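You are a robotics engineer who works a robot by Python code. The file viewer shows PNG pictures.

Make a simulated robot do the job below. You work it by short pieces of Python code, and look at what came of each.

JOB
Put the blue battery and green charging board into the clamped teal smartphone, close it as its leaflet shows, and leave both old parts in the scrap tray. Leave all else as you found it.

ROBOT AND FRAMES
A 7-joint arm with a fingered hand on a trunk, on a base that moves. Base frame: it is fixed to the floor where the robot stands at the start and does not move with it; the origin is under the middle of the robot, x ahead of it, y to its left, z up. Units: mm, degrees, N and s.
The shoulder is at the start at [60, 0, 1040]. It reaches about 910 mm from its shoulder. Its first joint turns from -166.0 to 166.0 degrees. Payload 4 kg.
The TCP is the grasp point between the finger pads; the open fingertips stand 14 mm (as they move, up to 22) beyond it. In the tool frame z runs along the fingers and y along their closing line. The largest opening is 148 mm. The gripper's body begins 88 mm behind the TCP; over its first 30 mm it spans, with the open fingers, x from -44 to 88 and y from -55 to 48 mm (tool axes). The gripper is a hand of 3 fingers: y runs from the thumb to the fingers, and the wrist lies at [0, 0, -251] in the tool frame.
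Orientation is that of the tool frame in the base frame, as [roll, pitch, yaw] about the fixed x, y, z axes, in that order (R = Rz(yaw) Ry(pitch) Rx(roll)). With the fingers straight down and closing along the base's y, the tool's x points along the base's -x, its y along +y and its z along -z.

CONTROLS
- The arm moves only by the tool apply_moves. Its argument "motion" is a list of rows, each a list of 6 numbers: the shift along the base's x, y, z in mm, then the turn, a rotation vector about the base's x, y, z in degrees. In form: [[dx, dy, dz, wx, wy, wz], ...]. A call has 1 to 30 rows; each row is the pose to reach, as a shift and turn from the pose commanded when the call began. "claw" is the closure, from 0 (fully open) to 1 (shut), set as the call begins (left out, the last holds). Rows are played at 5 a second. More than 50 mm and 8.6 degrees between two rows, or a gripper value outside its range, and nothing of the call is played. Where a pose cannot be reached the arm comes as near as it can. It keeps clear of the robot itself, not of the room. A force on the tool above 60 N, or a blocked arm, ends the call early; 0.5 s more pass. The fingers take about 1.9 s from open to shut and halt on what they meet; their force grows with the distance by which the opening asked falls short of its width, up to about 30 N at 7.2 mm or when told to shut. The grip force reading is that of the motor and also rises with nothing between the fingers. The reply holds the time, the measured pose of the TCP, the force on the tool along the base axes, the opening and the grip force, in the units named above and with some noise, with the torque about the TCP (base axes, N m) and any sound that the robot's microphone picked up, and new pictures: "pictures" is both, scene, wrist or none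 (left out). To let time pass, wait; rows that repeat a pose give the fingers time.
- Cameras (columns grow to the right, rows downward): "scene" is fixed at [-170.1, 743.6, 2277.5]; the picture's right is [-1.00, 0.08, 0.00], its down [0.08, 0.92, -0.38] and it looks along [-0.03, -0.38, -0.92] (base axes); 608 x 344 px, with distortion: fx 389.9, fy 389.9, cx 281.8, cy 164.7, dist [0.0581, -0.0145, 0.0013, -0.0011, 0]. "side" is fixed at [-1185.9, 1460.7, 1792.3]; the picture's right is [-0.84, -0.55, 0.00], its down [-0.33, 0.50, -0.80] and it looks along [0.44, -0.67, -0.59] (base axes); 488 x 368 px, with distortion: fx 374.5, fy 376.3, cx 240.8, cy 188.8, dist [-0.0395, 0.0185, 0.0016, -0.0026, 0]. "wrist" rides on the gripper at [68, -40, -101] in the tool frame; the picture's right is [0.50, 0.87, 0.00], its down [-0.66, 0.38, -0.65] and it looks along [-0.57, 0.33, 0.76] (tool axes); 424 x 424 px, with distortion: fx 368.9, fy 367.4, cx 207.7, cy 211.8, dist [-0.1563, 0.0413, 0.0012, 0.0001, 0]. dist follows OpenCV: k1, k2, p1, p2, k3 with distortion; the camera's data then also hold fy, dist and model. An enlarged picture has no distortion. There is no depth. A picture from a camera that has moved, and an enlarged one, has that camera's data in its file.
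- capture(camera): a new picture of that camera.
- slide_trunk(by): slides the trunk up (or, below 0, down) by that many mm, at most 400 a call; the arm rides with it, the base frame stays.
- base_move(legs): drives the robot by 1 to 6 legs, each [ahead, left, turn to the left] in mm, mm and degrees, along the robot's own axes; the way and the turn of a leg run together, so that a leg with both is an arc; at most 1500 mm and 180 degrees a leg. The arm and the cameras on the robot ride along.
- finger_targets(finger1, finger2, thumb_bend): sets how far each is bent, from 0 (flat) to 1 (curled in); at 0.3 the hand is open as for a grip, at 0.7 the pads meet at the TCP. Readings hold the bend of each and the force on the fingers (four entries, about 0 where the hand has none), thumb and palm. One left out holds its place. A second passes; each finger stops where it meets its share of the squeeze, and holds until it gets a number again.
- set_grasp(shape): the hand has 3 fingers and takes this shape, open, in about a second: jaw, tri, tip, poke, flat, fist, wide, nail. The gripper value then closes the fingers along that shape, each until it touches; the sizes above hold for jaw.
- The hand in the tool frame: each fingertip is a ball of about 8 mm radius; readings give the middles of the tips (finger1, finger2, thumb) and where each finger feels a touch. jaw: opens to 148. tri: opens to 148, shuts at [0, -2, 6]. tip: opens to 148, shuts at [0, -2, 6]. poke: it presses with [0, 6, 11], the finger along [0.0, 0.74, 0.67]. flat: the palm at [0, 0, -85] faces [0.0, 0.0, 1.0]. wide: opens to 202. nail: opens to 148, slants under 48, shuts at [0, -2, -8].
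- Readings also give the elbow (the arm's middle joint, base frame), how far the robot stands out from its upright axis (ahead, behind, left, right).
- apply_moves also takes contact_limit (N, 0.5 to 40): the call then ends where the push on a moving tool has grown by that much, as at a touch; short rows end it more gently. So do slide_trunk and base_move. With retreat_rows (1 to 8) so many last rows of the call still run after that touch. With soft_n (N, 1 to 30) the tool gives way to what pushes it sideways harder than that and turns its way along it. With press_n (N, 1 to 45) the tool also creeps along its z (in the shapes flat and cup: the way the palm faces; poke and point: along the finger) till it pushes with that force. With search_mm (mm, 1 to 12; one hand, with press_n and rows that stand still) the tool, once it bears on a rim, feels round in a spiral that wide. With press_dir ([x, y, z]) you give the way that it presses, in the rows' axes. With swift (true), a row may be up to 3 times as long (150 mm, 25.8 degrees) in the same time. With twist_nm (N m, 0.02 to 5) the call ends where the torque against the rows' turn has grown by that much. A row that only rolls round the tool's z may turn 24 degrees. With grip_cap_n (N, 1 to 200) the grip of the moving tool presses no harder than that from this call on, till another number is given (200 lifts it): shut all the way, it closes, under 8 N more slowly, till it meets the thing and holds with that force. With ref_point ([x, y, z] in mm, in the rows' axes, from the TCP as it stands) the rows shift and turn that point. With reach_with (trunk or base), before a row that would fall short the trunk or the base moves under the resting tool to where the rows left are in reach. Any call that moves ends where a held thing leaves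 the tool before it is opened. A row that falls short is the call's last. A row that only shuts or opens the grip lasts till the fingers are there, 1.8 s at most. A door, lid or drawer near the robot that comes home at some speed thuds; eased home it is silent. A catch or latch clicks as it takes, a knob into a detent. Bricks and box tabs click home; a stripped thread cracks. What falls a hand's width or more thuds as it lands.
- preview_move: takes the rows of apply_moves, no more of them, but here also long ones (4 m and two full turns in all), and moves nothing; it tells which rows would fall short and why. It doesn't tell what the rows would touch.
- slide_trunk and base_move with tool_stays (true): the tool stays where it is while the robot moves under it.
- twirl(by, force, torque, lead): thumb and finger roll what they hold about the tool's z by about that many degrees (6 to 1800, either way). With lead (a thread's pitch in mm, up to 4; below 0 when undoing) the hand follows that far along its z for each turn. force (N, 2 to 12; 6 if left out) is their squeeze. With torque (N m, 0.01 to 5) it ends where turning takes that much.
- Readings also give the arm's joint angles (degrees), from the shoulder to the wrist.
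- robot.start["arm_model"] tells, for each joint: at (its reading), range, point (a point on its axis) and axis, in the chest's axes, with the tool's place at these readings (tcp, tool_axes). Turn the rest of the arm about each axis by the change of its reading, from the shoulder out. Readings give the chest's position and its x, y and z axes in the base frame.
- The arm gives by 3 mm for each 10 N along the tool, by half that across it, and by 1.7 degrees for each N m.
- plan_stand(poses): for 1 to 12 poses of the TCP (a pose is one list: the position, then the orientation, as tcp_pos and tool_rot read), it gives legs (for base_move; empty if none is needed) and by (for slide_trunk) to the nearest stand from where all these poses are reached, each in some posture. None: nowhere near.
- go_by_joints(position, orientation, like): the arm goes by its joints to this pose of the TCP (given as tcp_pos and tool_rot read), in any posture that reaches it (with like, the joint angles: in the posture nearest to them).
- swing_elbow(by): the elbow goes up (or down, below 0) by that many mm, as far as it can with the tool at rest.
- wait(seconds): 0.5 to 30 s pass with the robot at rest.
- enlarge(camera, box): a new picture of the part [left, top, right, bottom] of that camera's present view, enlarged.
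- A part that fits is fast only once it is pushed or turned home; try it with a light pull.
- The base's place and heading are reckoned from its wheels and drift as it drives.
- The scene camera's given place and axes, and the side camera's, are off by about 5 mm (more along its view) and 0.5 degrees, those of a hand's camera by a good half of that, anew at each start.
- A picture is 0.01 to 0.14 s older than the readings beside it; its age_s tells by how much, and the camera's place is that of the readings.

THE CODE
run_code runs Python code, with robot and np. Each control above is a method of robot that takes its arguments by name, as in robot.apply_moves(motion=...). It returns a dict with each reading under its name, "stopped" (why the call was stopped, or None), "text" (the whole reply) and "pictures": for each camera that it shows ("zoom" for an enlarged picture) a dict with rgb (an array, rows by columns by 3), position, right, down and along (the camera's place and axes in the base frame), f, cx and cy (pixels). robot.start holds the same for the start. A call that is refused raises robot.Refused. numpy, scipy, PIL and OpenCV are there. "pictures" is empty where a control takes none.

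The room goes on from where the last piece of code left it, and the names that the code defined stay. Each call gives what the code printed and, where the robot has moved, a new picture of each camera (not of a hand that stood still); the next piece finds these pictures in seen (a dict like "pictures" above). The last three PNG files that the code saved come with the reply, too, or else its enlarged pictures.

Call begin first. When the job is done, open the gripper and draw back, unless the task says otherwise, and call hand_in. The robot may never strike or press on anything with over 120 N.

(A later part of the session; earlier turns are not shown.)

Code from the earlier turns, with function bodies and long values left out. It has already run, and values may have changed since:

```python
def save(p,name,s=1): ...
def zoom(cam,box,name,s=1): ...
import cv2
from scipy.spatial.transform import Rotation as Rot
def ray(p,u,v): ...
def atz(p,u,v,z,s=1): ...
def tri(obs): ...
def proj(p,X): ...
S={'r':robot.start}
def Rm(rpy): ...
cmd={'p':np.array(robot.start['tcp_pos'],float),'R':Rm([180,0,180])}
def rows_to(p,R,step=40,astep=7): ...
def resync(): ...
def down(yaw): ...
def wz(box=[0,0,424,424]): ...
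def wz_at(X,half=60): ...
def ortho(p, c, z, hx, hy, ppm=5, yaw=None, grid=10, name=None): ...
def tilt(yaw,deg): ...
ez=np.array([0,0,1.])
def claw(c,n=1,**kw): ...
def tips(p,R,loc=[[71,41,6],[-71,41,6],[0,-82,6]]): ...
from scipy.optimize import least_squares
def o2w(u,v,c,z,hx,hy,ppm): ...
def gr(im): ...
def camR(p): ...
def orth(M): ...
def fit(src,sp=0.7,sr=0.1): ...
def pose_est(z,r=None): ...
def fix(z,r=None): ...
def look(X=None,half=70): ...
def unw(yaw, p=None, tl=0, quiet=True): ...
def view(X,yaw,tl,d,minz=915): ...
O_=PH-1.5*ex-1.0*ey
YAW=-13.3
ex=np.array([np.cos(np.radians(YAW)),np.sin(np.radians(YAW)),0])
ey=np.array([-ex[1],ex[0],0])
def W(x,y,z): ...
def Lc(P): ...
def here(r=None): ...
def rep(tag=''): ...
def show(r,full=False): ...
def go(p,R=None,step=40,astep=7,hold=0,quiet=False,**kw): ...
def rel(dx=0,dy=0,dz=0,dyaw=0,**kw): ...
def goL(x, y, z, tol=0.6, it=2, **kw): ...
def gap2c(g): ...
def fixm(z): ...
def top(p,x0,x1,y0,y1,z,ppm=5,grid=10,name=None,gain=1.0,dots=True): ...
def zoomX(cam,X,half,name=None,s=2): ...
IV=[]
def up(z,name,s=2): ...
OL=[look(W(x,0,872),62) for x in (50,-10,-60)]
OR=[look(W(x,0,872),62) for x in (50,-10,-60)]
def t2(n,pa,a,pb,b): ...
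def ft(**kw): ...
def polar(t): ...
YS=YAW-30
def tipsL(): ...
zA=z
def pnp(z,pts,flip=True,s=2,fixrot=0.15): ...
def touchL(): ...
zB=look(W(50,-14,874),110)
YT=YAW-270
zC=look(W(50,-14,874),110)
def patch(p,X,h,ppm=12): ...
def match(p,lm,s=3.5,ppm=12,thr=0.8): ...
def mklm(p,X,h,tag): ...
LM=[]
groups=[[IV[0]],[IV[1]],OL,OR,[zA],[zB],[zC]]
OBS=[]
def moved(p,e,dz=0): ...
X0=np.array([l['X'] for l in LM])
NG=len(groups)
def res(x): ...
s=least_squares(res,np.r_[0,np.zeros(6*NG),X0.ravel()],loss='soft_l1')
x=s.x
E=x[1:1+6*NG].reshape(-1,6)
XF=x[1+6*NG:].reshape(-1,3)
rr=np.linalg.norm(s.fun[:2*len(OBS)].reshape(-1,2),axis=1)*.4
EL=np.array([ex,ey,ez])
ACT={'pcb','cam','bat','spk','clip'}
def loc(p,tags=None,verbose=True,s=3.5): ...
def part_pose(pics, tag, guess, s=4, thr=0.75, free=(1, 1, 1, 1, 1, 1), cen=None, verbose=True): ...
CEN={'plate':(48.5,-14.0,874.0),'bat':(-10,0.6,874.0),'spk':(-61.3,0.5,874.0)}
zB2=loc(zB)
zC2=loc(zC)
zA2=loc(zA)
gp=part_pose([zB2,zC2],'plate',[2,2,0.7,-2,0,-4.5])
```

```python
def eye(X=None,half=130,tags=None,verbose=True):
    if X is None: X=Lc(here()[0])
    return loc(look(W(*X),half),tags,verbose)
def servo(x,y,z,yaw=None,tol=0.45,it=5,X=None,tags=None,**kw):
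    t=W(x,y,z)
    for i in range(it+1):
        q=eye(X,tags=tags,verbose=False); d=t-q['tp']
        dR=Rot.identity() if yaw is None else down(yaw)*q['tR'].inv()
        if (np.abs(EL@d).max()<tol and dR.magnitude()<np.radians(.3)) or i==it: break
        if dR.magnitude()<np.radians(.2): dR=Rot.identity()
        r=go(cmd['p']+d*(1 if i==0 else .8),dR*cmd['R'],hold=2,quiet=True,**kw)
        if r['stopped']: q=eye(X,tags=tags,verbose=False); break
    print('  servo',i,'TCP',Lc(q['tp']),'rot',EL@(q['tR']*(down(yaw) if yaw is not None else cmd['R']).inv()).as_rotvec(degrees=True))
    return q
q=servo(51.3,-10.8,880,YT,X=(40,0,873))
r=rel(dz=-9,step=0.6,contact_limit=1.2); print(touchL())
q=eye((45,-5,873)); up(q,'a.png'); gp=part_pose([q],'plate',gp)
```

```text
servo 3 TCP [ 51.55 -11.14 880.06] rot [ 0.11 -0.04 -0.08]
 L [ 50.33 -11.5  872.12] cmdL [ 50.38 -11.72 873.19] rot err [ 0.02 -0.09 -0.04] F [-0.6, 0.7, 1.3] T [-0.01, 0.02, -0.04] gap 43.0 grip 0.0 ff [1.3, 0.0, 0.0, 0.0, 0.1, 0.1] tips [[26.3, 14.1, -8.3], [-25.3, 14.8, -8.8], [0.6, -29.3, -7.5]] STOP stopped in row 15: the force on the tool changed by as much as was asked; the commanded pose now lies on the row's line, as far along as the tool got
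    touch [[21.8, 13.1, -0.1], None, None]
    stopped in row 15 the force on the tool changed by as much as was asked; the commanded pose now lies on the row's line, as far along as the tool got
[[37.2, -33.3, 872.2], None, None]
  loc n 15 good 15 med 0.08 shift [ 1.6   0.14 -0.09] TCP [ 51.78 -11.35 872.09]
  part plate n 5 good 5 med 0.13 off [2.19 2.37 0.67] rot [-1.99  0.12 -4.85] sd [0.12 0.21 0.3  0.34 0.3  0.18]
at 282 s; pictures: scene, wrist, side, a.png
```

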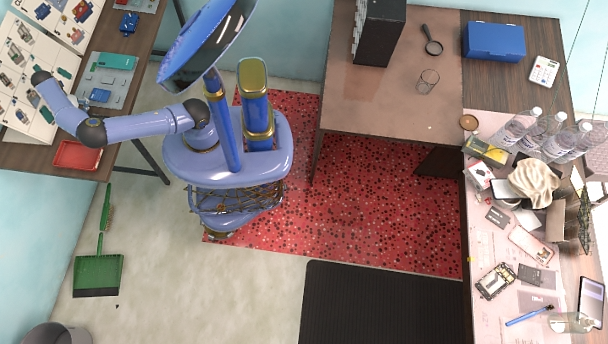

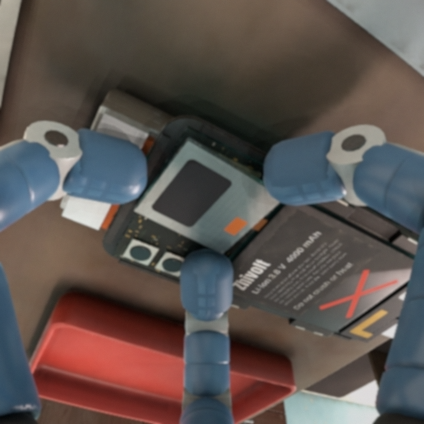

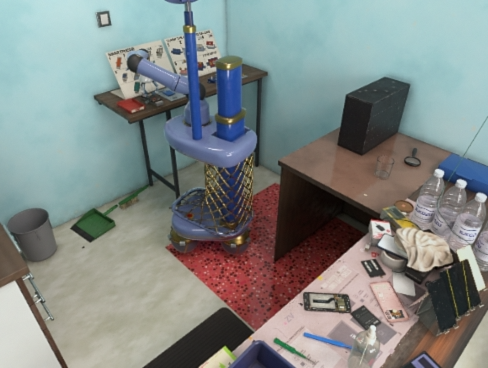

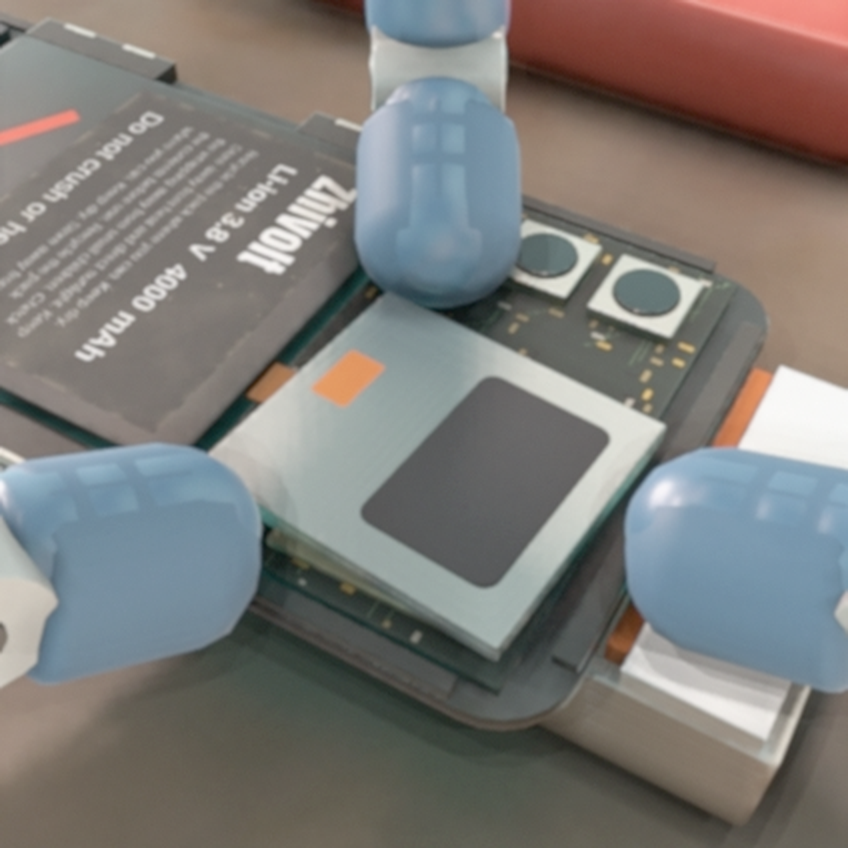

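```python
rel(dz=0.9,hold=2)
for i in range(3):
    rel(dy=-1.2,step=0.4,hold=2)
    q=eye((45,-5,873)); gp=part_pose([q],'plate',gp)
up(q,'a.png')
```

```text
L [ 51.16 -12.13 873.76] cmdL [ 50.38 -11.72 874.09] rot err [ 0.1  -0.13 -0.04] F [0.43, -0.45, 0.03] T [-0.01, -0.01, 0.03] gap 43.0 grip 0.0 ff [0.0, 0.0, 0.1, 0.1, 0.0, 0.1] tips [[26.3, 14.1, -8.3], [-25.3, 14.8, -8.8], [0.6, -29.3, -7.5]] 
 L [ 51.17 -12.12 873.76] cmdL [ 50.38 -12.92 874.09] rot err [ 0.1  -0.13 -0.04] F [0.43, 0.25, -0.13] T [-0.01, -0.02, -0.03] gap 43.1 grip 0.2 ff [0.0, 0.1, 0.0, 0.1, 0.0, 0.0] tips [[26.3, 14.1, -8.3], [-25.3, 14.8, -8.8], [0.6, -29.3, -7.5]] 
  loc n 15 good 15 med 0.1 shift [ 0.89  0.99 -0.47] TCP [ 51.95 -11.13 873.33]
  part plate n 5 good 5 med 0.08 off [2.18 2.37 0.67] rot [-1.94  0.25 -4.85] sd [0.12 0.2  0.29 0.32 0.3  0.17]
 L [ 49.88 -13.9  873.1 ] cmdL [ 50.38 -14.12 874.09] rot err [ 0.09 -0.09 -0.14] F [0.1, 0.29, 0.08] T [0.02, -0.02, 0.03] gap 43.1 grip 0.1 ff [0.0, 0.0, 0.0, 0.0, 0.0, 0.0] tips [[26.3, 14.1, -8.3], [-25.3, 14.8, -8.8], [0.6, -29.3, -7.5]] 
  loc n 16 good 16 med 0.09 shift [1.62 0.71 0.71] TCP [ 51.38 -13.19 873.85]
  part plate n 5 good 5 med 0.1 off [2.03 1.9  0.56] rot [-1.9   0.25 -3.82] sd [0.13 0.22 0.31 0.33 0.32 0.18]
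 L [ 50.61 -15.35 872.33] cmdL [ 50.38 -15.32 874.09] rot err [ 0.05 -0.12 -0.14] F [0.11, -0.06, 0.26] T [0.0, 0.0, 0.02] gap 43.1 grip 0.0 ff [0.0, 0.0, 0.0, 0.0, 0.0, 0.0] tips [[26.3, 14.1, -8.3], [-25.3, 14.8, -8.8], [0.6, -29.3, -7.5]] 
  loc n 15 good 15 med 0.08 shift [1.49 0.44 0.92] TCP [ 51.91 -14.93 873.31]
  part plate n 5 good 5 med 0.07 off [2.17 0.82 0.55] rot [-1.85  0.11 -1.93] sd [0.12 0.21 0.29 0.32 0.31 0.17]
at 286 s; pictures: scene, wrist, side, a.png
```

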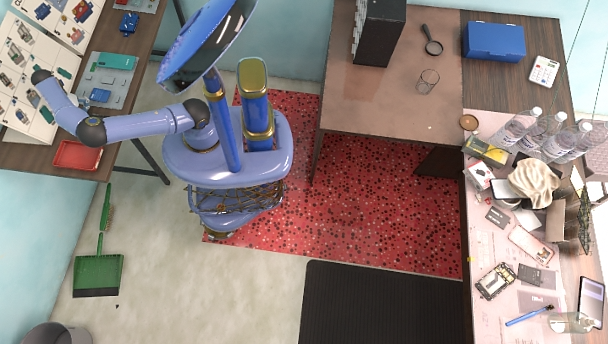

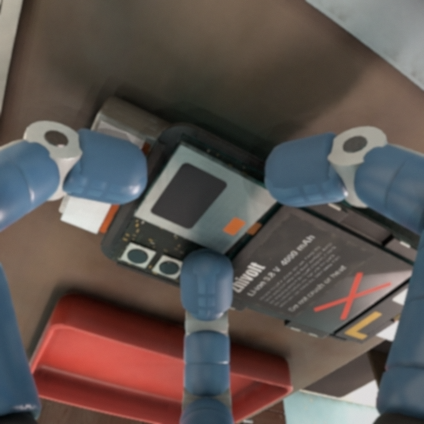

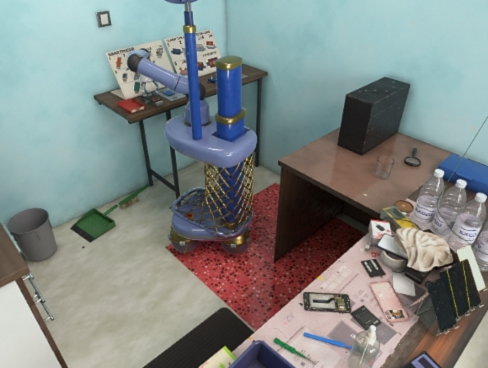

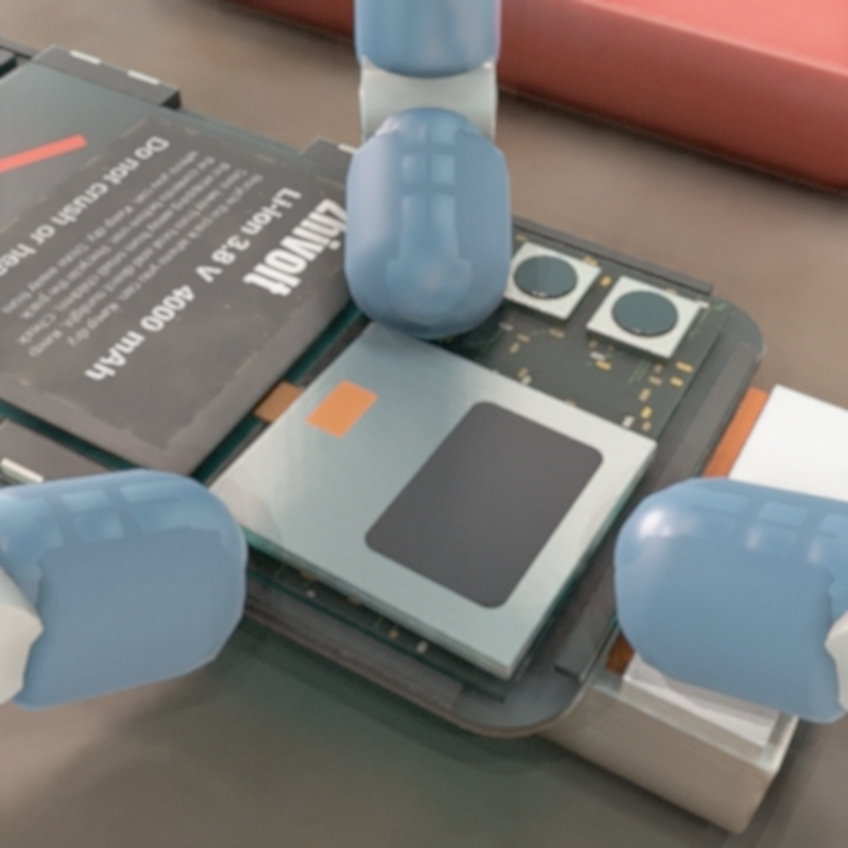

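```python
rel(dy=-0.9,step=0.3,hold=2)
q=eye((45,-5,873)); gp=part_pose([q],'plate',gp)
up(q,'a.png')
```

```text
L [ 51.43 -16.1  873.64] cmdL [ 50.38 -16.22 874.09] rot err [ 0.04 -0.07 -0.12] F [-0.15, 0.36, -0.1] T [-0.03, -0.01, -0.01] gap 43.1 grip 0.0 ff [0.0, 0.0, 0.1, 0.1, 0.0, 0.0] tips [[26.3, 14.1, -8.3], [-25.3, 14.8, -8.8], [0.6, -29.3, -7.5]] 
  loc n 16 good 16 med 0.11 shift [0.89 0.35 0.06] TCP [ 52.19 -15.73 873.76]
  part plate n 5 good 5 med 0.1 off [ 2.25  0.24 -0.1 ] rot [ 0.08  0.19 -0.94] sd [0.13 0.23 0.32 0.36 0.35 0.19]
at 287 s; pictures: scene, wrist, side, a.png
```

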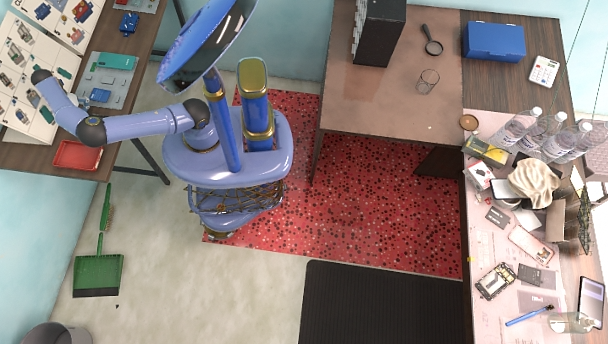

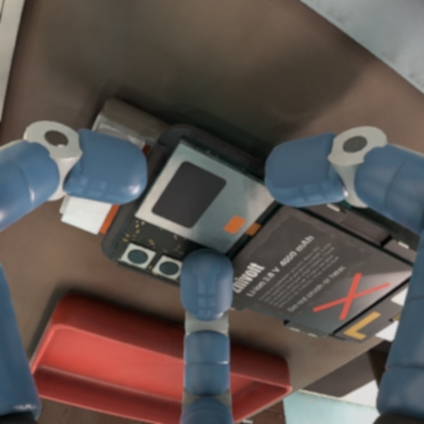

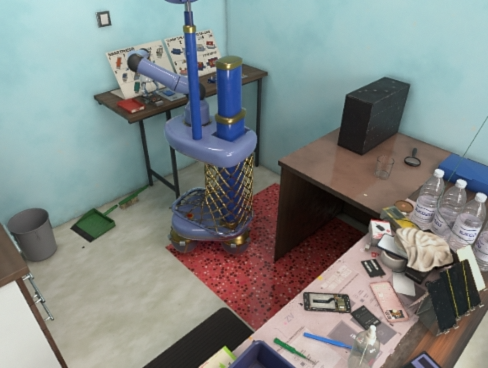

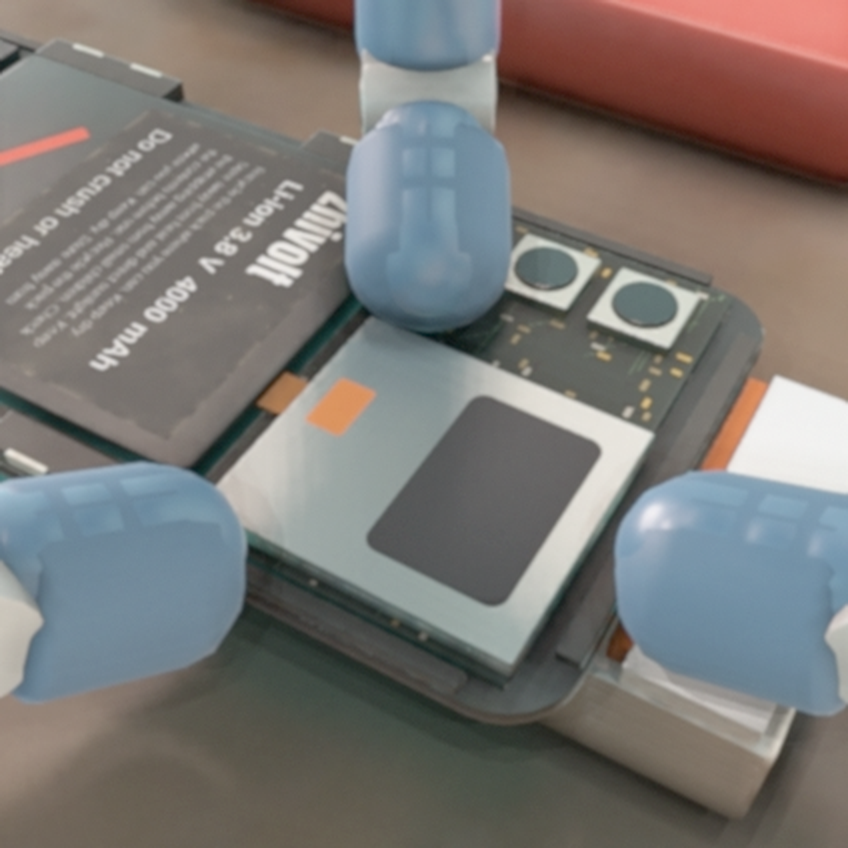

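```python
q=servo(51.0,-13.8,872.9,YT,X=(45,-5,873),tol=0.4)
r=claw(1,6,grip_cap_n=3); rep(); print(touchL())
show(robot.wait(seconds=0.5))
q=eye((45,-5,873)); gp=part_pose([q],'plate',gp); up(q,'a.png')
```

```text
servo 2 TCP [ 50.97 -13.76 873.26] rot [ 0.14 -0.06 -0.1 ]
 L [ 50.82 -14.27 873.14] cmdL [ 49.23 -14.2  872.75] rot err [ 0.1  -0.17 -0.17] F [0.09, -0.11, 0.26] T [0.0, -0.03, -0.05] gap 36.8 grip 3.3 ff [3.4, 3.1, 0.0, 0.0, 1.0, 0.1] tips [[24.6, 13.5, -8.7], [-24.1, 13.0, -8.1], [-0.2, -25.5, -8.3]] 
    touch [[17.5, 14.1, -0.1], [-17.4, 14.8, -0.1], [-5.2, -19.1, -0.9]]
[[36.7, -31.7, 873.2], [36.1, 3.2, 873.2], [69.9, -9.1, 874.1]]
 L [ 50.82 -14.27 873.14] cmdL [ 49.23 -14.2  872.75] rot err [ 0.1  -0.17 -0.17] F [0.3, 0.24, 0.39] T [-0.01, 0.03, -0.02] gap 36.8 grip 3.0 ff [3.5, 3.1, 0.0, 0.0, 1.1, 0.0] tips [[24.6, 13.5, -8.7], [-24.1, 13.0, -8.1], [-0.2, -25.5, -8.3]] 
    touch [[16.1, 13.8, 0.5], [-17.8, 15.2, -0.6], [-5.1, -18.8, -1.1]]
  loc n 16 good 16 med 0.12 shift [0.35 0.54 0.16] TCP [ 50.98 -13.78 873.34]
  part plate n 5 good 5 med 0.19 off [ 1.26  0.54 -0.71] rot [ 0.44  0.89 -1.12] sd [0.13 0.26 0.36 0.46 0.44 0.21]
at 291 s; pictures: scene, wrist, side, a.png
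```

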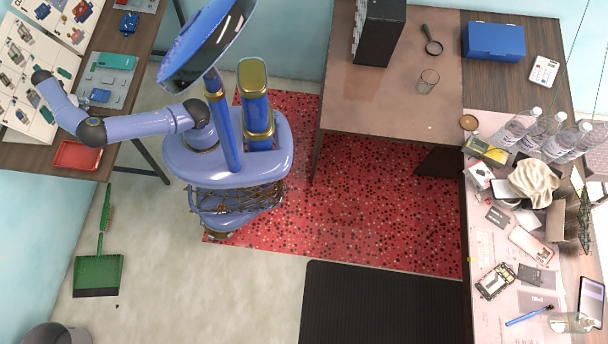

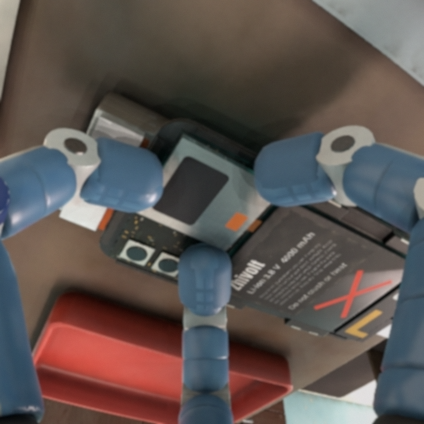

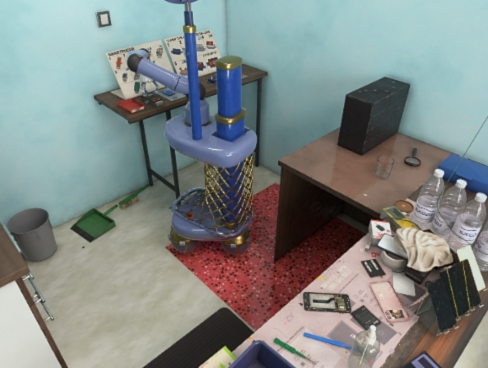

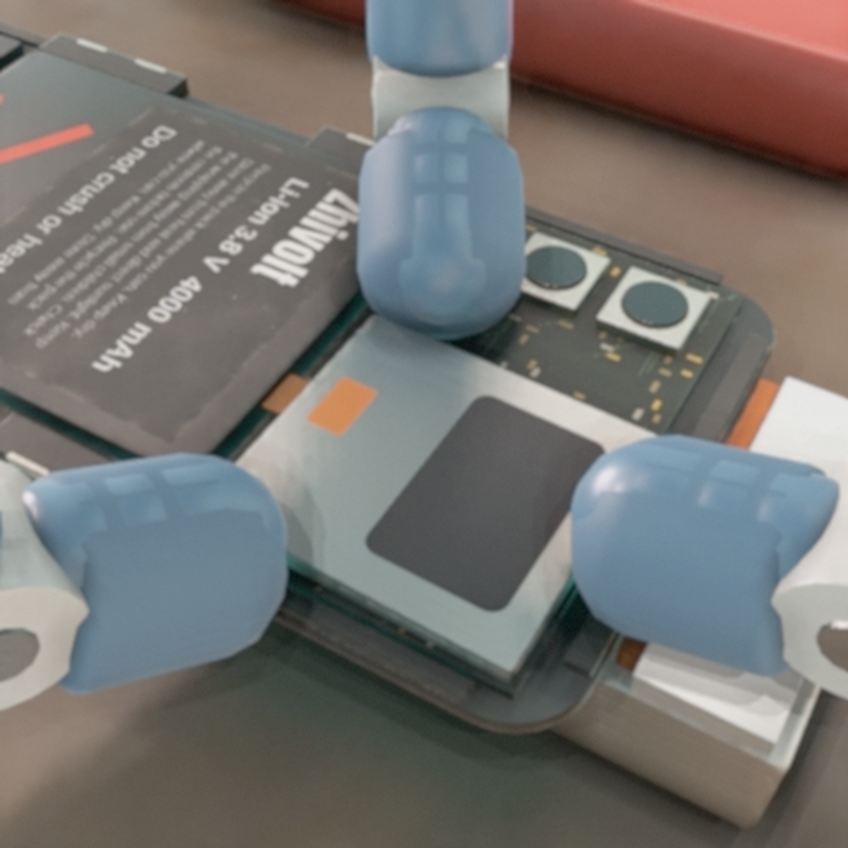

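```python
rel(dz=3,step=1,hold=2); rel(dz=6,step=2,hold=2)
q=eye((45,-5,873)); g=gp.copy(); g[2]+=9; gp=part_pose([q],'plate',g); up(q,'a.png')
```

```text
L [ 50.25 -14.1  875.06] cmdL [ 49.23 -14.2  875.75] rot err [ 0.09 -0.11  0.01] F [-0.09, 0.61, -0.05] T [0.03, -0.01, -0.02] gap 36.8 grip 2.8 ff [3.4, 3.0, 0.0, 0.1, 0.9, 0.1] tips [[24.6, 13.5, -8.7], [-24.1, 13.0, -8.1], [-0.2, -25.5, -8.3]] 
    touch [[16.7, 14.0, 0.0], [-18.0, 14.8, 0.2], [-5.2, -19.2, -0.7]]
 L [ 51.86 -13.9  879.5 ] cmdL [ 49.23 -14.2  881.75] rot err [ 0.05 -0.18 -0.11] F [0.09, -0.24, 0.08] T [0.0, 0.0, -0.01] gap 36.6 grip 3.0 ff [3.3, 3.0, 0.1, 0.0, 1.1, 0.0] tips [[24.6, 13.5, -8.7], [-24.1, 13.0, -8.1], [-0.2, -25.5, -8.3]] 
    touch [[16.1, 13.7, 0.8], [-18.1, 13.4, 0.1], [-5.7, -19.2, -1.5]]
  loc n 15 good 15 med 0.05 shift [-0.23  0.58  0.31] TCP [ 51.42 -13.32 879.89]
  part plate n 5 good 5 med 0.19 off [1.8  0.72 6.16] rot [ 0.15  0.89 -0.93] sd [0.14 0.24 0.34 0.45 0.43 0.18]
at 294 s; pictures: scene, wrist, side, a.png
```

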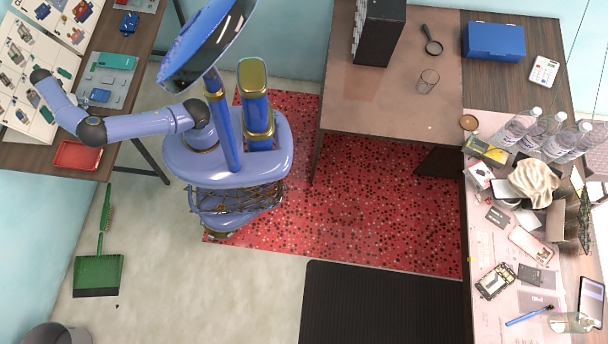

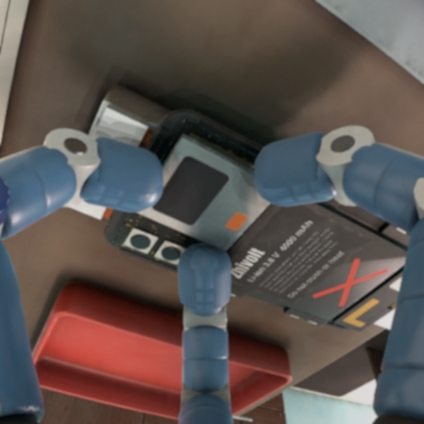

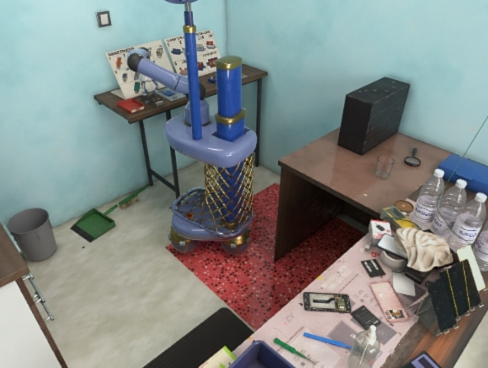

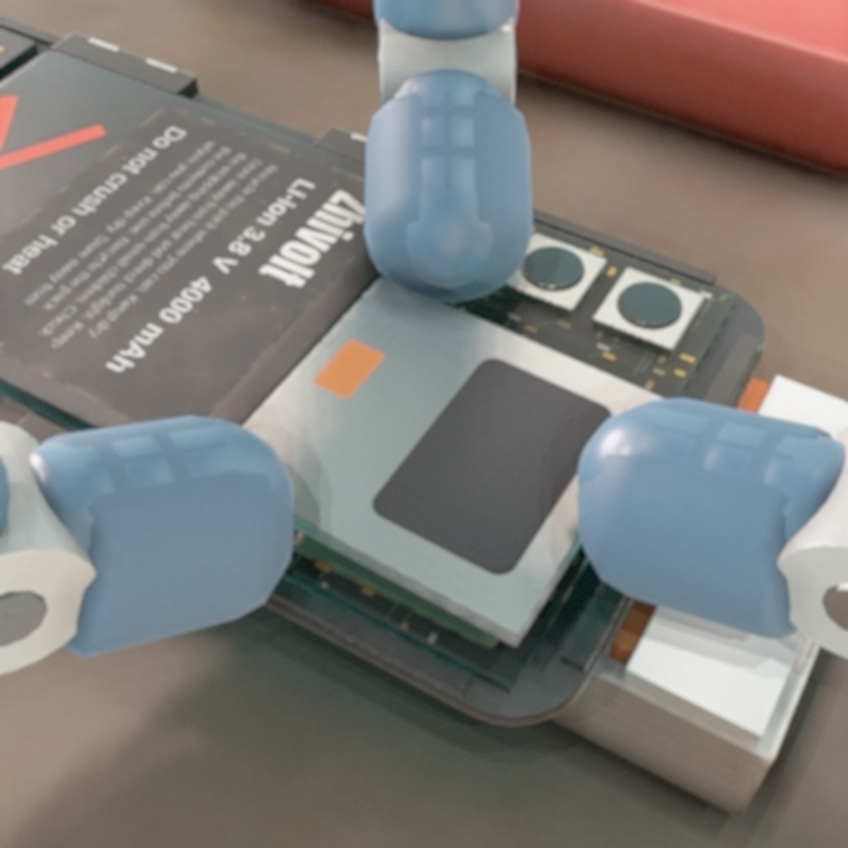

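```python
rel(dz=18,step=4,quiet=True)
tgt=W(42,-403,900)
print(robot.preview_move(motion=[[float(v) for v in q_] for q_ in rows_to(tgt,cmd['R'],40)])['text'])
r=go(tgt,step=16,hold=2); print(r['elbow'],r['joint angles'])
save(look(),'a.png',2)
```

```text
every row is in reach
fingertips at the last pose, as now bent (base frame): [[437.0, -518.0, 908.0], [448.0, -472.0, 908.0], [479.0, -504.0, 909.0]]
 L [  42.53 -405.1   899.72] cmdL [  42. -403.  900.] rot err [ 0.08 -0.04 -0.07] F [0.22, -0.27, 0.18] T [0.0, 0.0, 0.01] gap 36.0 grip 2.9 ff [3.5, 3.4, 0.1, 0.1, 0.6, 0.0] tips [[24.6, 13.5, -8.7], [-23.2, 13.5, -8.3], [0.0, -23.4, -8.6]] 
    touch [[18.1, 13.9, 0.3], [-16.8, 14.8, 0.1], [-2.7, -18.4, -0.8]]
[312.8, -208.8, 1126.8] [33.6, 72.6, -69.6, 39.3, 63.6, 91.2, 123.4]
at 301 s; pictures: scene, wrist, side, a.png
```

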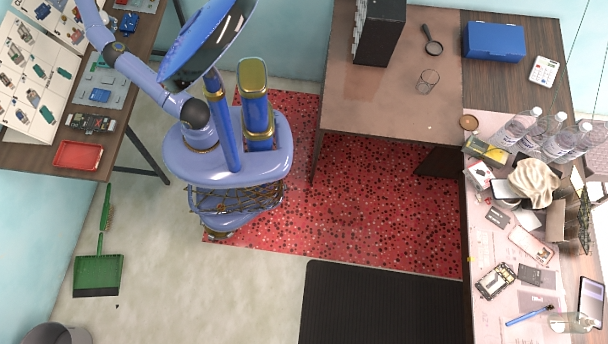

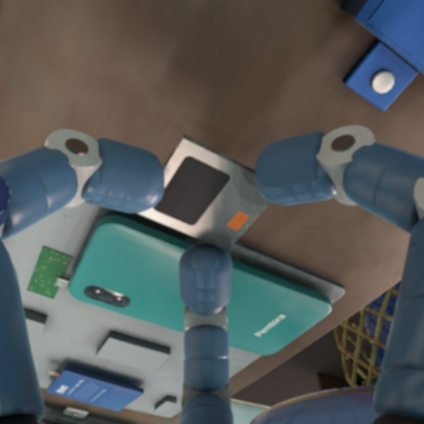

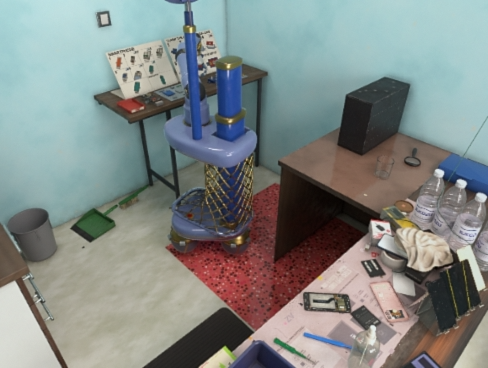

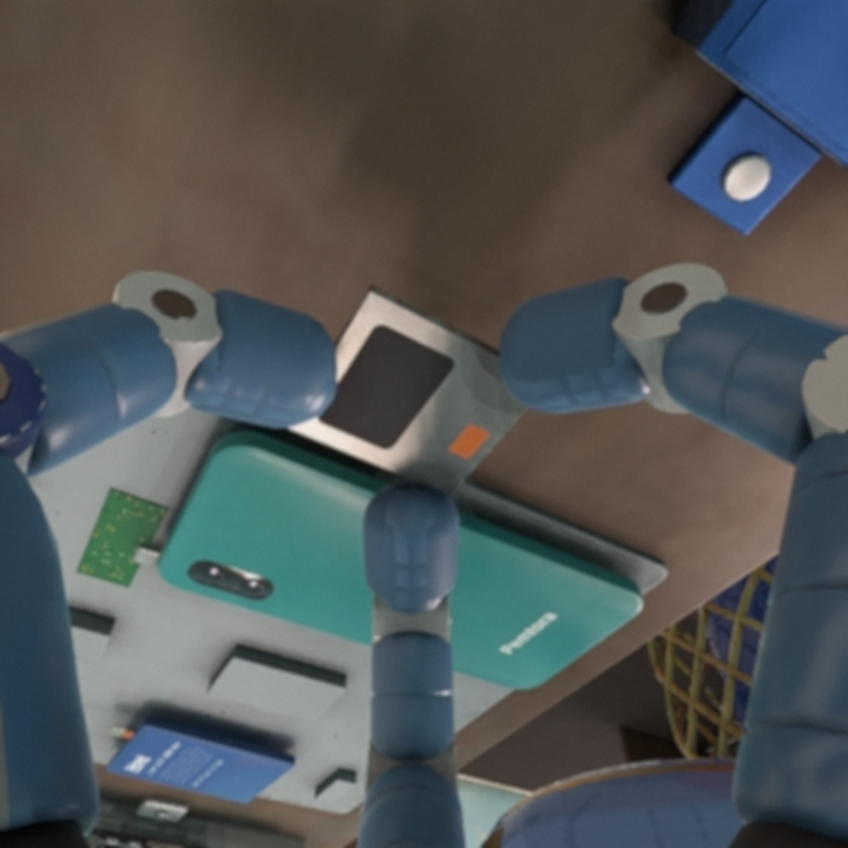

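```python
rel(dy=-1,dz=-38,step=8,quiet=True,contact_limit=3)
r=rel(dz=-14,step=0.8,contact_limit=1.2); print(touchL())
if r['stopped']:
    rel(dz=0.4,hold=1,quiet=True)
    r=claw(gap2c(46),4); rep()
    rel(dz=6,step=2,quiet=True); rel(dz=25,hold=2)
    z=look(W(42,-405,853),110); top(z,5,80,-440,-370,853,8,name='a.png',gain=1.3,grid=5)
```

```text
L [  43.18 -405.41  871.67] cmdL [  42.   -403.74  871.96] rot err [ 0.15 -0.07 -0.09] F [-0.5, -0.3, 0.7] T [-0.01, 0.0, -0.03] gap 35.9 grip 2.8 ff [3.3, 3.0, 0.0, 0.0, 0.0, 0.1] tips [[24.3, 11.8, -7.8], [-24.0, 12.9, -8.1], [0.0, -23.4, -8.6]] STOP stopped in row 5: the held thing left the tool; the commanded pose is now the measured one
    touch [[18.1, 13.5, 0.8], [-17.4, 13.9, 0.5], None]
    stopped in row 5 the held thing left the tool; the commanded pose is now the measured one
 L [  43.08 -405.17  855.31] cmdL [  42.   -403.74  857.96] rot err [ 0.05 -0.12 -0.07] F [0.1, 0.3, 0.7] T [-0.03, -0.03, -0.01] gap 35.8 grip 2.7 ff [3.3, 3.2, 0.1, 0.1, 0.0, 0.0] tips [[24.3, 11.8, -7.8], [-24.2, 11.3, -7.6], [0.0, -23.4, -8.6]] 
    touch [[18.0, 13.2, 0.2], [-16.7, 14.4, -0.1], None]
[[29.9, -423.2, 855.1], [28.7, -388.5, 855.4], None]
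at 307 s; pictures: scene, wrist, side
```

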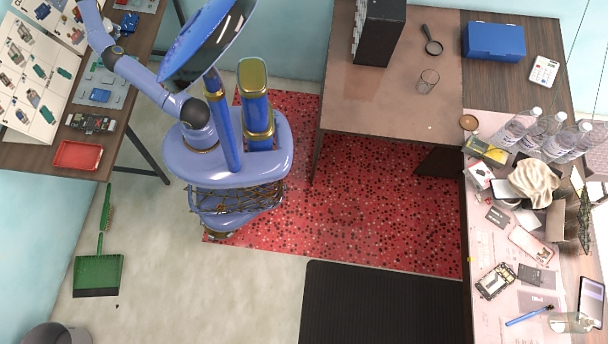

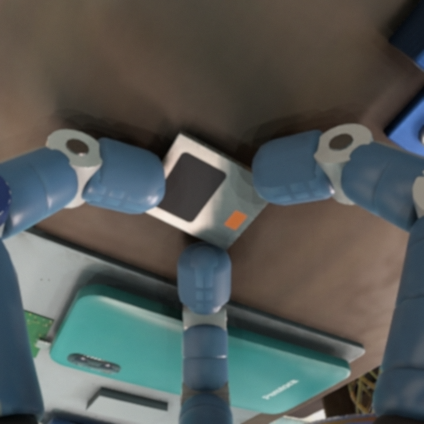

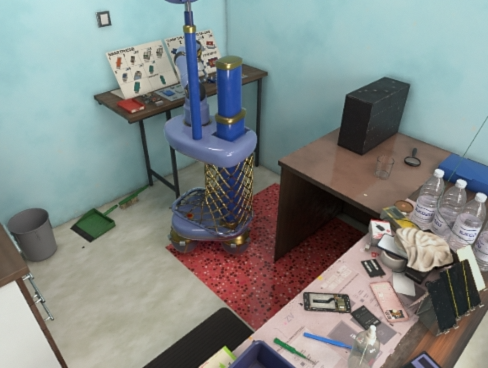

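```python
r=rel(dz=-8,step=0.6,contact_limit=1.2); print(touchL())
if r['stopped']:
    rel(dz=0.4,hold=1,quiet=True)
    r=claw(gap2c(46),4); rep()
    rel(dz=6,step=2,quiet=True); rel(dz=25,hold=2)
    z=look(W(42,-405,853),110); top(z,5,80,-440,-370,853,8,name='a.png',gain=1.3,grid=5)
```

```text
L [  42.87 -405.    850.6 ] cmdL [  42.   -403.74  853.25] rot err [ 0.07 -0.12 -0.05] F [-0.7, 0.1, 1.0] T [-0.02, 0.01, 0.01] gap 35.8 grip 3.0 ff [3.4, 3.2, 0.0, 0.0, 0.3, 0.0] tips [[24.3, 11.8, -7.8], [-24.2, 11.3, -7.6], [0.0, -23.4, -8.6]] STOP stopped in row 12: the force on the tool changed by as much as was asked; the commanded pose now lies on the row's line, as far along as the tool got
    touch [[18.2, 13.2, -0.3], [-17.1, 14.0, 0.3], [4.0, -19.1, -1.7]]
    stopped in row 12 the force on the tool changed by as much as was asked; the commanded pose now lies on the row's line, as far along as the tool got
[[29.6, -423.2, 850.8], [28.9, -387.9, 850.3], [62.0, -409.0, 852.3]]
 L [  43.69 -405.22  851.87] cmdL [  42.   -403.74  853.65] rot err [ 0.05 -0.19 -0.11] F [-0.12, -0.01, -0.16] T [-0.01, -0.01, 0.03] gap 47.4 grip 0.1 ff [0.0, 0.0, 0.1, 0.0, 0.1, 0.1] tips [[27.3, 16.1, -8.3], [-26.7, 15.2, -7.8], [-0.7, -31.4, -7.9]] 
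 L [  43.08 -403.68  882.81] cmdL [  42.   -403.74  884.65] rot err [ 0.1  -0.18 -0.04] F [-0.19, 0.03, 0.47] T [-0.03, 0.02, 0.02] gap 47.4 grip 0.0 ff [0.1, 0.0, 0.0, 0.1, 0.1, 0.0] tips [[27.3, 16.1, -8.3], [-26.7, 15.2, -7.8], [-0.7, -31.4, -7.9]]
at 315 s; pictures: scene, wrist, side, a.png
```

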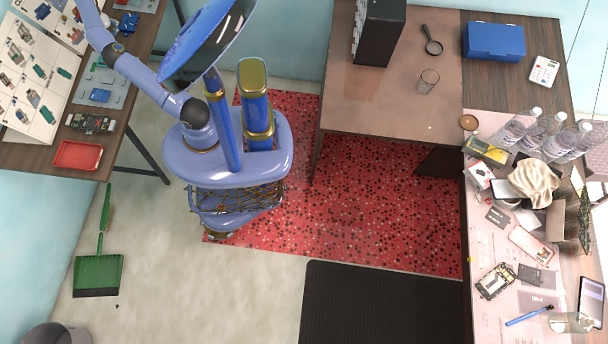

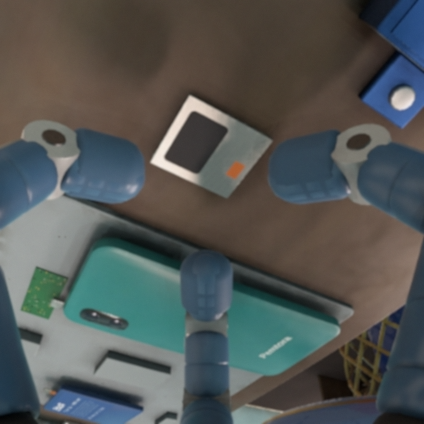

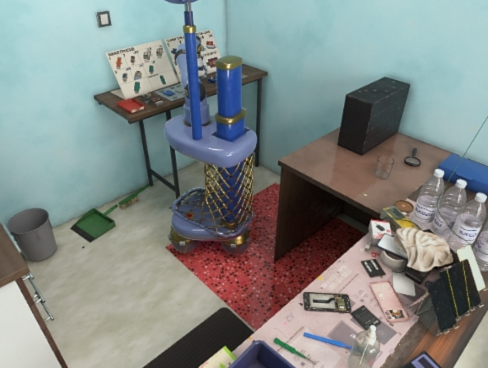

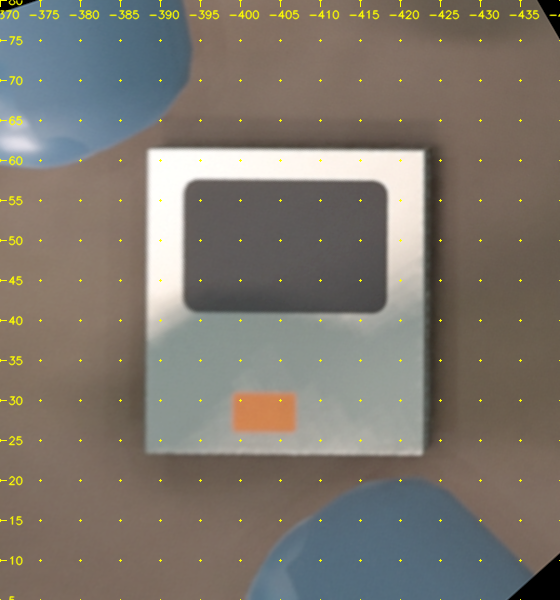

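```python
PLATE_XY=(42.3,-405.6)
rel(dz=50,quiet=True)
robot.set_grasp(shape='jaw')
go(W(0,-100,950),quiet=True)
unw(YS,W(0,-20,950))
print(S['r']['elbow'],S['r']['joint angles'])
view(W(35,0,872),YS,25,200,minz=900); R1=loc(look(W(35,0,872),90))
top(R1,0,80,-40,40,872.5,11,name='a.png',gain=1.5,grid=5,dots=False)
view(W(30,-10,872),YS+50,-5,170,minz=895); R2=loc(look(W(30,-10,872),110)); up(R2,'b.png')
for n,a,b in [('notch floor L far-out',(62,569),None)]: pass
def zline(p,uv,xy,flip=True):
    # height at which the ray passes closest to the vertical line through xy
    u,v=(847-uv[0],847-uv[1]) if flip else uv
    o,d=ray(p,(u+.5)/2-.5,(v+.5)/2-.5); P=W(xy[0],xy[1],0); t=(P[:2]-o[:2])@d[:2]/(d[:2]@d[:2]); return Lc(o+t*d)
OL2=[loc(p) for p in OL]; OR2=[loc(p) for p in OR]
print(zline(OL2[1],(62,540),(2.8,36.0)),zline(OL2[1],(62,569),(2.8,36.0)),zline(OL2[1],(313,650),(-23.3,36.0)),zline(OL2[1],(313,680),(-23.3,36.0)))
```

```text
[236.7, 17.0, 1328.7] [-12.1, 25.9, -34.7, 98.8, 16.4, 60.3, -74.7]
  loc n 26 good 26 med 0.1 shift [0.21 0.26 0.03] TCP [ 10.16  -0.2  937.3 ]
  loc n 27 good 26 med 0.06 shift [-0.04 -0.6   0.35] TCP [  8.49 -36.66 901.9 ]
  loc n 17 good 17 med 0.06 shift [-0.57  1.01  0.22] TCP [-58.13  74.78 924.93]
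  loc n 20 good 19 med 0.09 shift [-0.6   0.92  0.26] TCP [-58.14  74.73 924.95]
  loc n 15 good 15 med 0.09 shift [-0.55  1.11  0.28] TCP [-58.14  74.86 925.  ]
  loc n 17 good 16 med 0.07 shift [ 0.48 -0.33  0.5 ] TCP [-57.64 -75.74 924.19]
  loc n 27 good 27 med 0.07 shift [ 0.45 -0.17  0.44] TCP [-57.63 -75.62 924.12]
  loc n 16 good 16 med 0.08 shift [ 0.55 -0.3   0.4 ] TCP [-57.59 -75.68 924.11]
[  2.93  36.12 872.52] [  3.11  36.29 869.44] [-23.14  36.12 872.26] [-23.07  36.17 869.12]
at 331 s; pictures: scene, wrist, side, a.png, b.png
```

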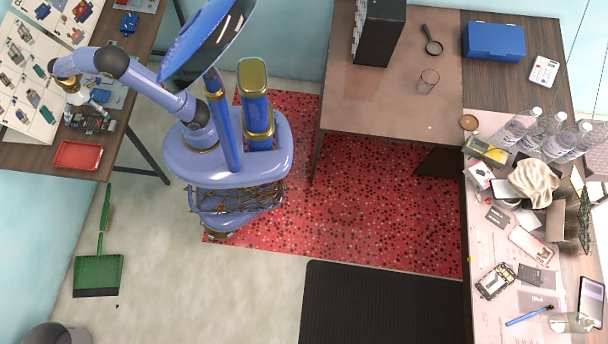

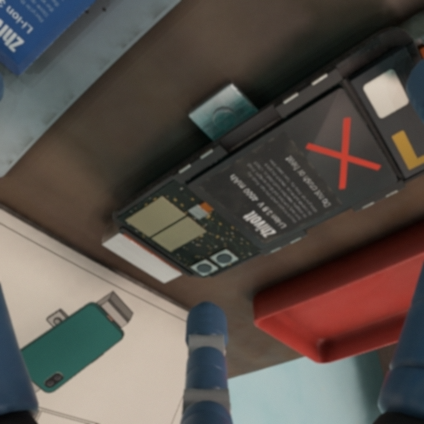

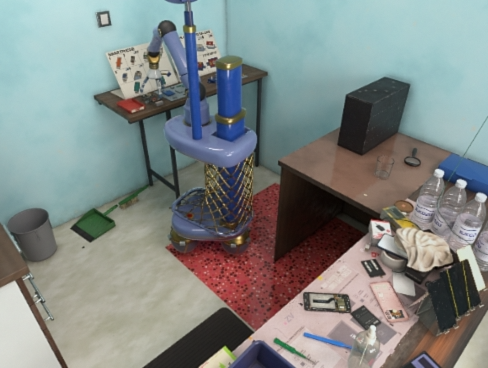

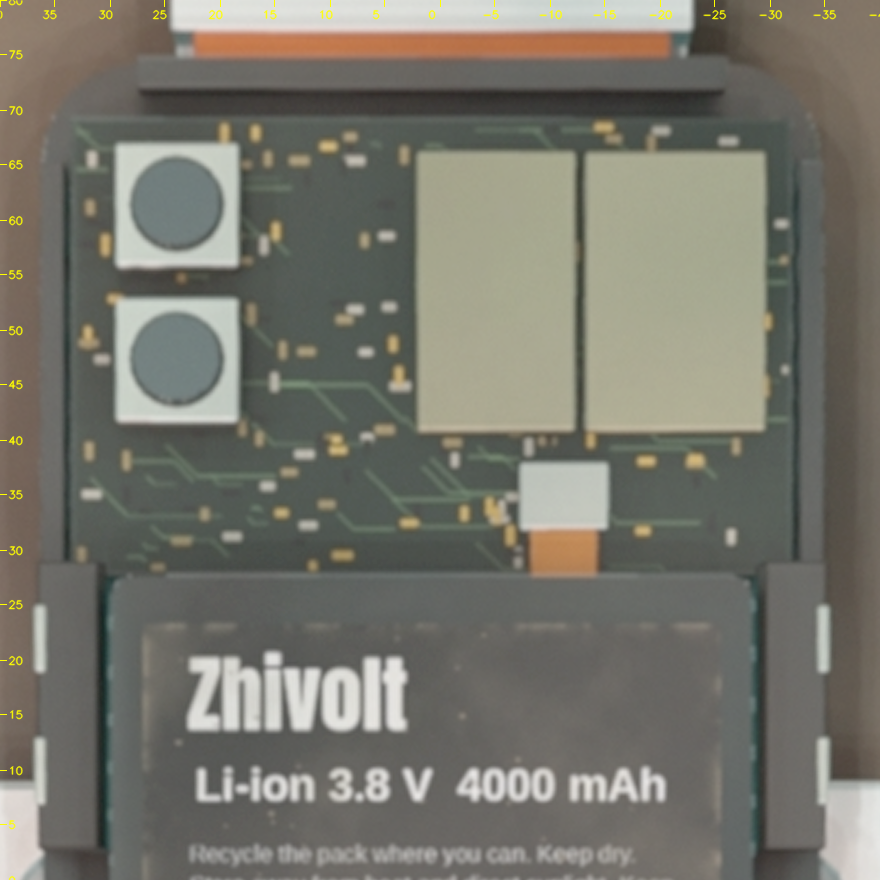

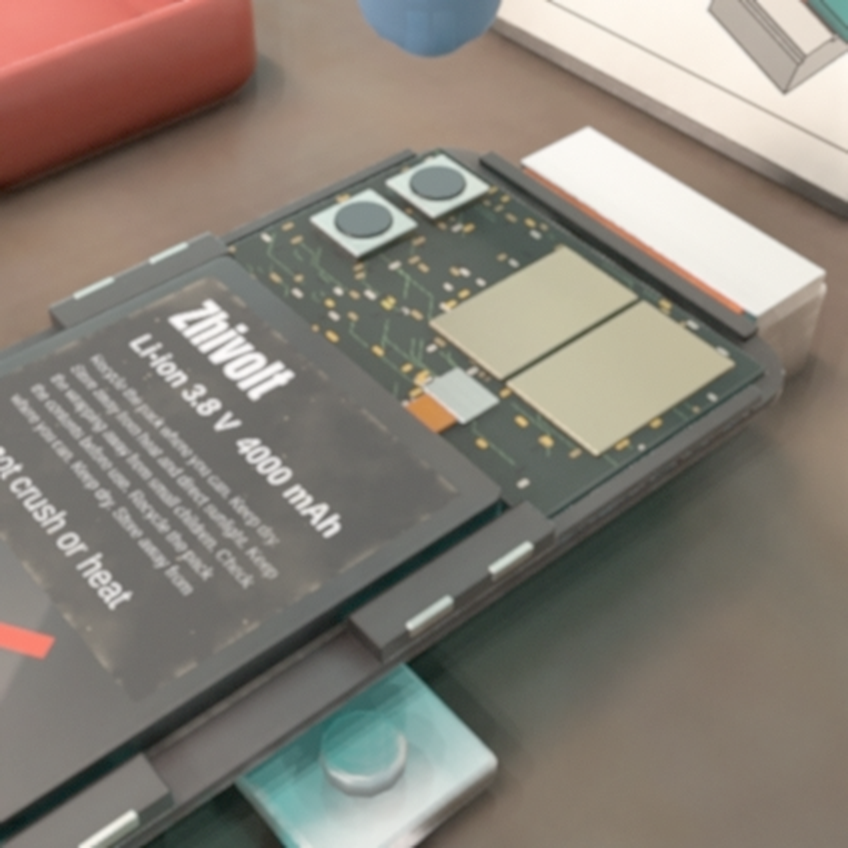

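```python
for x,y in [(38,-18.6),(38,-23),(31.7,-18.3),(31.2,-26.3),(33,-2),(38.5,-1),(45.5,4),(40,-26.5)]: LM.append(mklm(R1,(x,y,871.15),2,'pcb2'))
# refine their heights from the second view
def refine(lms,pics):
    for l in lms:
        ob=[(p,*m[0]) for p in pics for m in [match(p,l)] if m]
        if len(ob)>=2:
            X,e=tri(ob); print(l['tag'],l['X'],'->',Lc(X),e); l['X']=Lc(X)
        else: print(l['tag'],l['X'],'unrefined')
refine([l for l in LM if l['tag']=='pcb2'],[R1,R2])
ACT={'pcb','pcb2','cam','spk','clip','bat'}
rel(dz=15,quiet=True)
unw(YS,W(10,0.6,915))
claw(gap2c(79),3,grip_cap_n=6)
r=ft(finger2=0.2); r=robot.wait(seconds=2); S['r']=r; print(r['bend'],polar(r['fingertips']))
q=servo(10,0.65,893,YS,X=(0,0,874))
print(tipsL())
up(look(),'a.png'); zoomX('side',W(30,0,890),28,'b.png')
```

```text
pcb2 [ 38.   -18.6  871.15] -> [ 38.01 -18.6  871.15] [0.01, 0.01]
pcb2 [ 38.   -23.   871.15] -> [ 38.01 -23.01 871.14] [0.01, 0.01]
pcb2 [ 31.7  -18.3  871.15] -> [ 31.7  -18.3  871.15] [0.0, 0.0]
pcb2 [ 31.2  -26.3  871.15] -> [ 31.21 -26.3  871.13] [0.0, 0.0]
pcb2 [ 33.    -2.   871.15] -> [ 32.98  -1.99 871.18] [0.01, 0.01]
pcb2 [ 38.5   -1.   871.15] -> [ 38.49  -1.   871.15] [0.0, 0.0]
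pcb2 [ 45.5    4.   871.15] -> [ 44.71   3.69 875.09] [0.6, 0.6]
pcb2 [ 40.   -26.5  871.15] -> [ 40.06 -26.54 871.22] [0.09, 0.09]
[0.49, 0.34, 0.48] [(47.2, 4.6), (75.8, 3.4), (46.9, 5.5)]
  servo 5 TCP [ 10.72   0.91 893.84] rot [-0.1   0.07 -0.01]
[[-12.41  40.19 889.08]
 [101.2   -0.88 892.62]
 [-13.2  -41.17 888.33]]
at 344 s; pictures: scene, wrist, side, a.png, b.png
```

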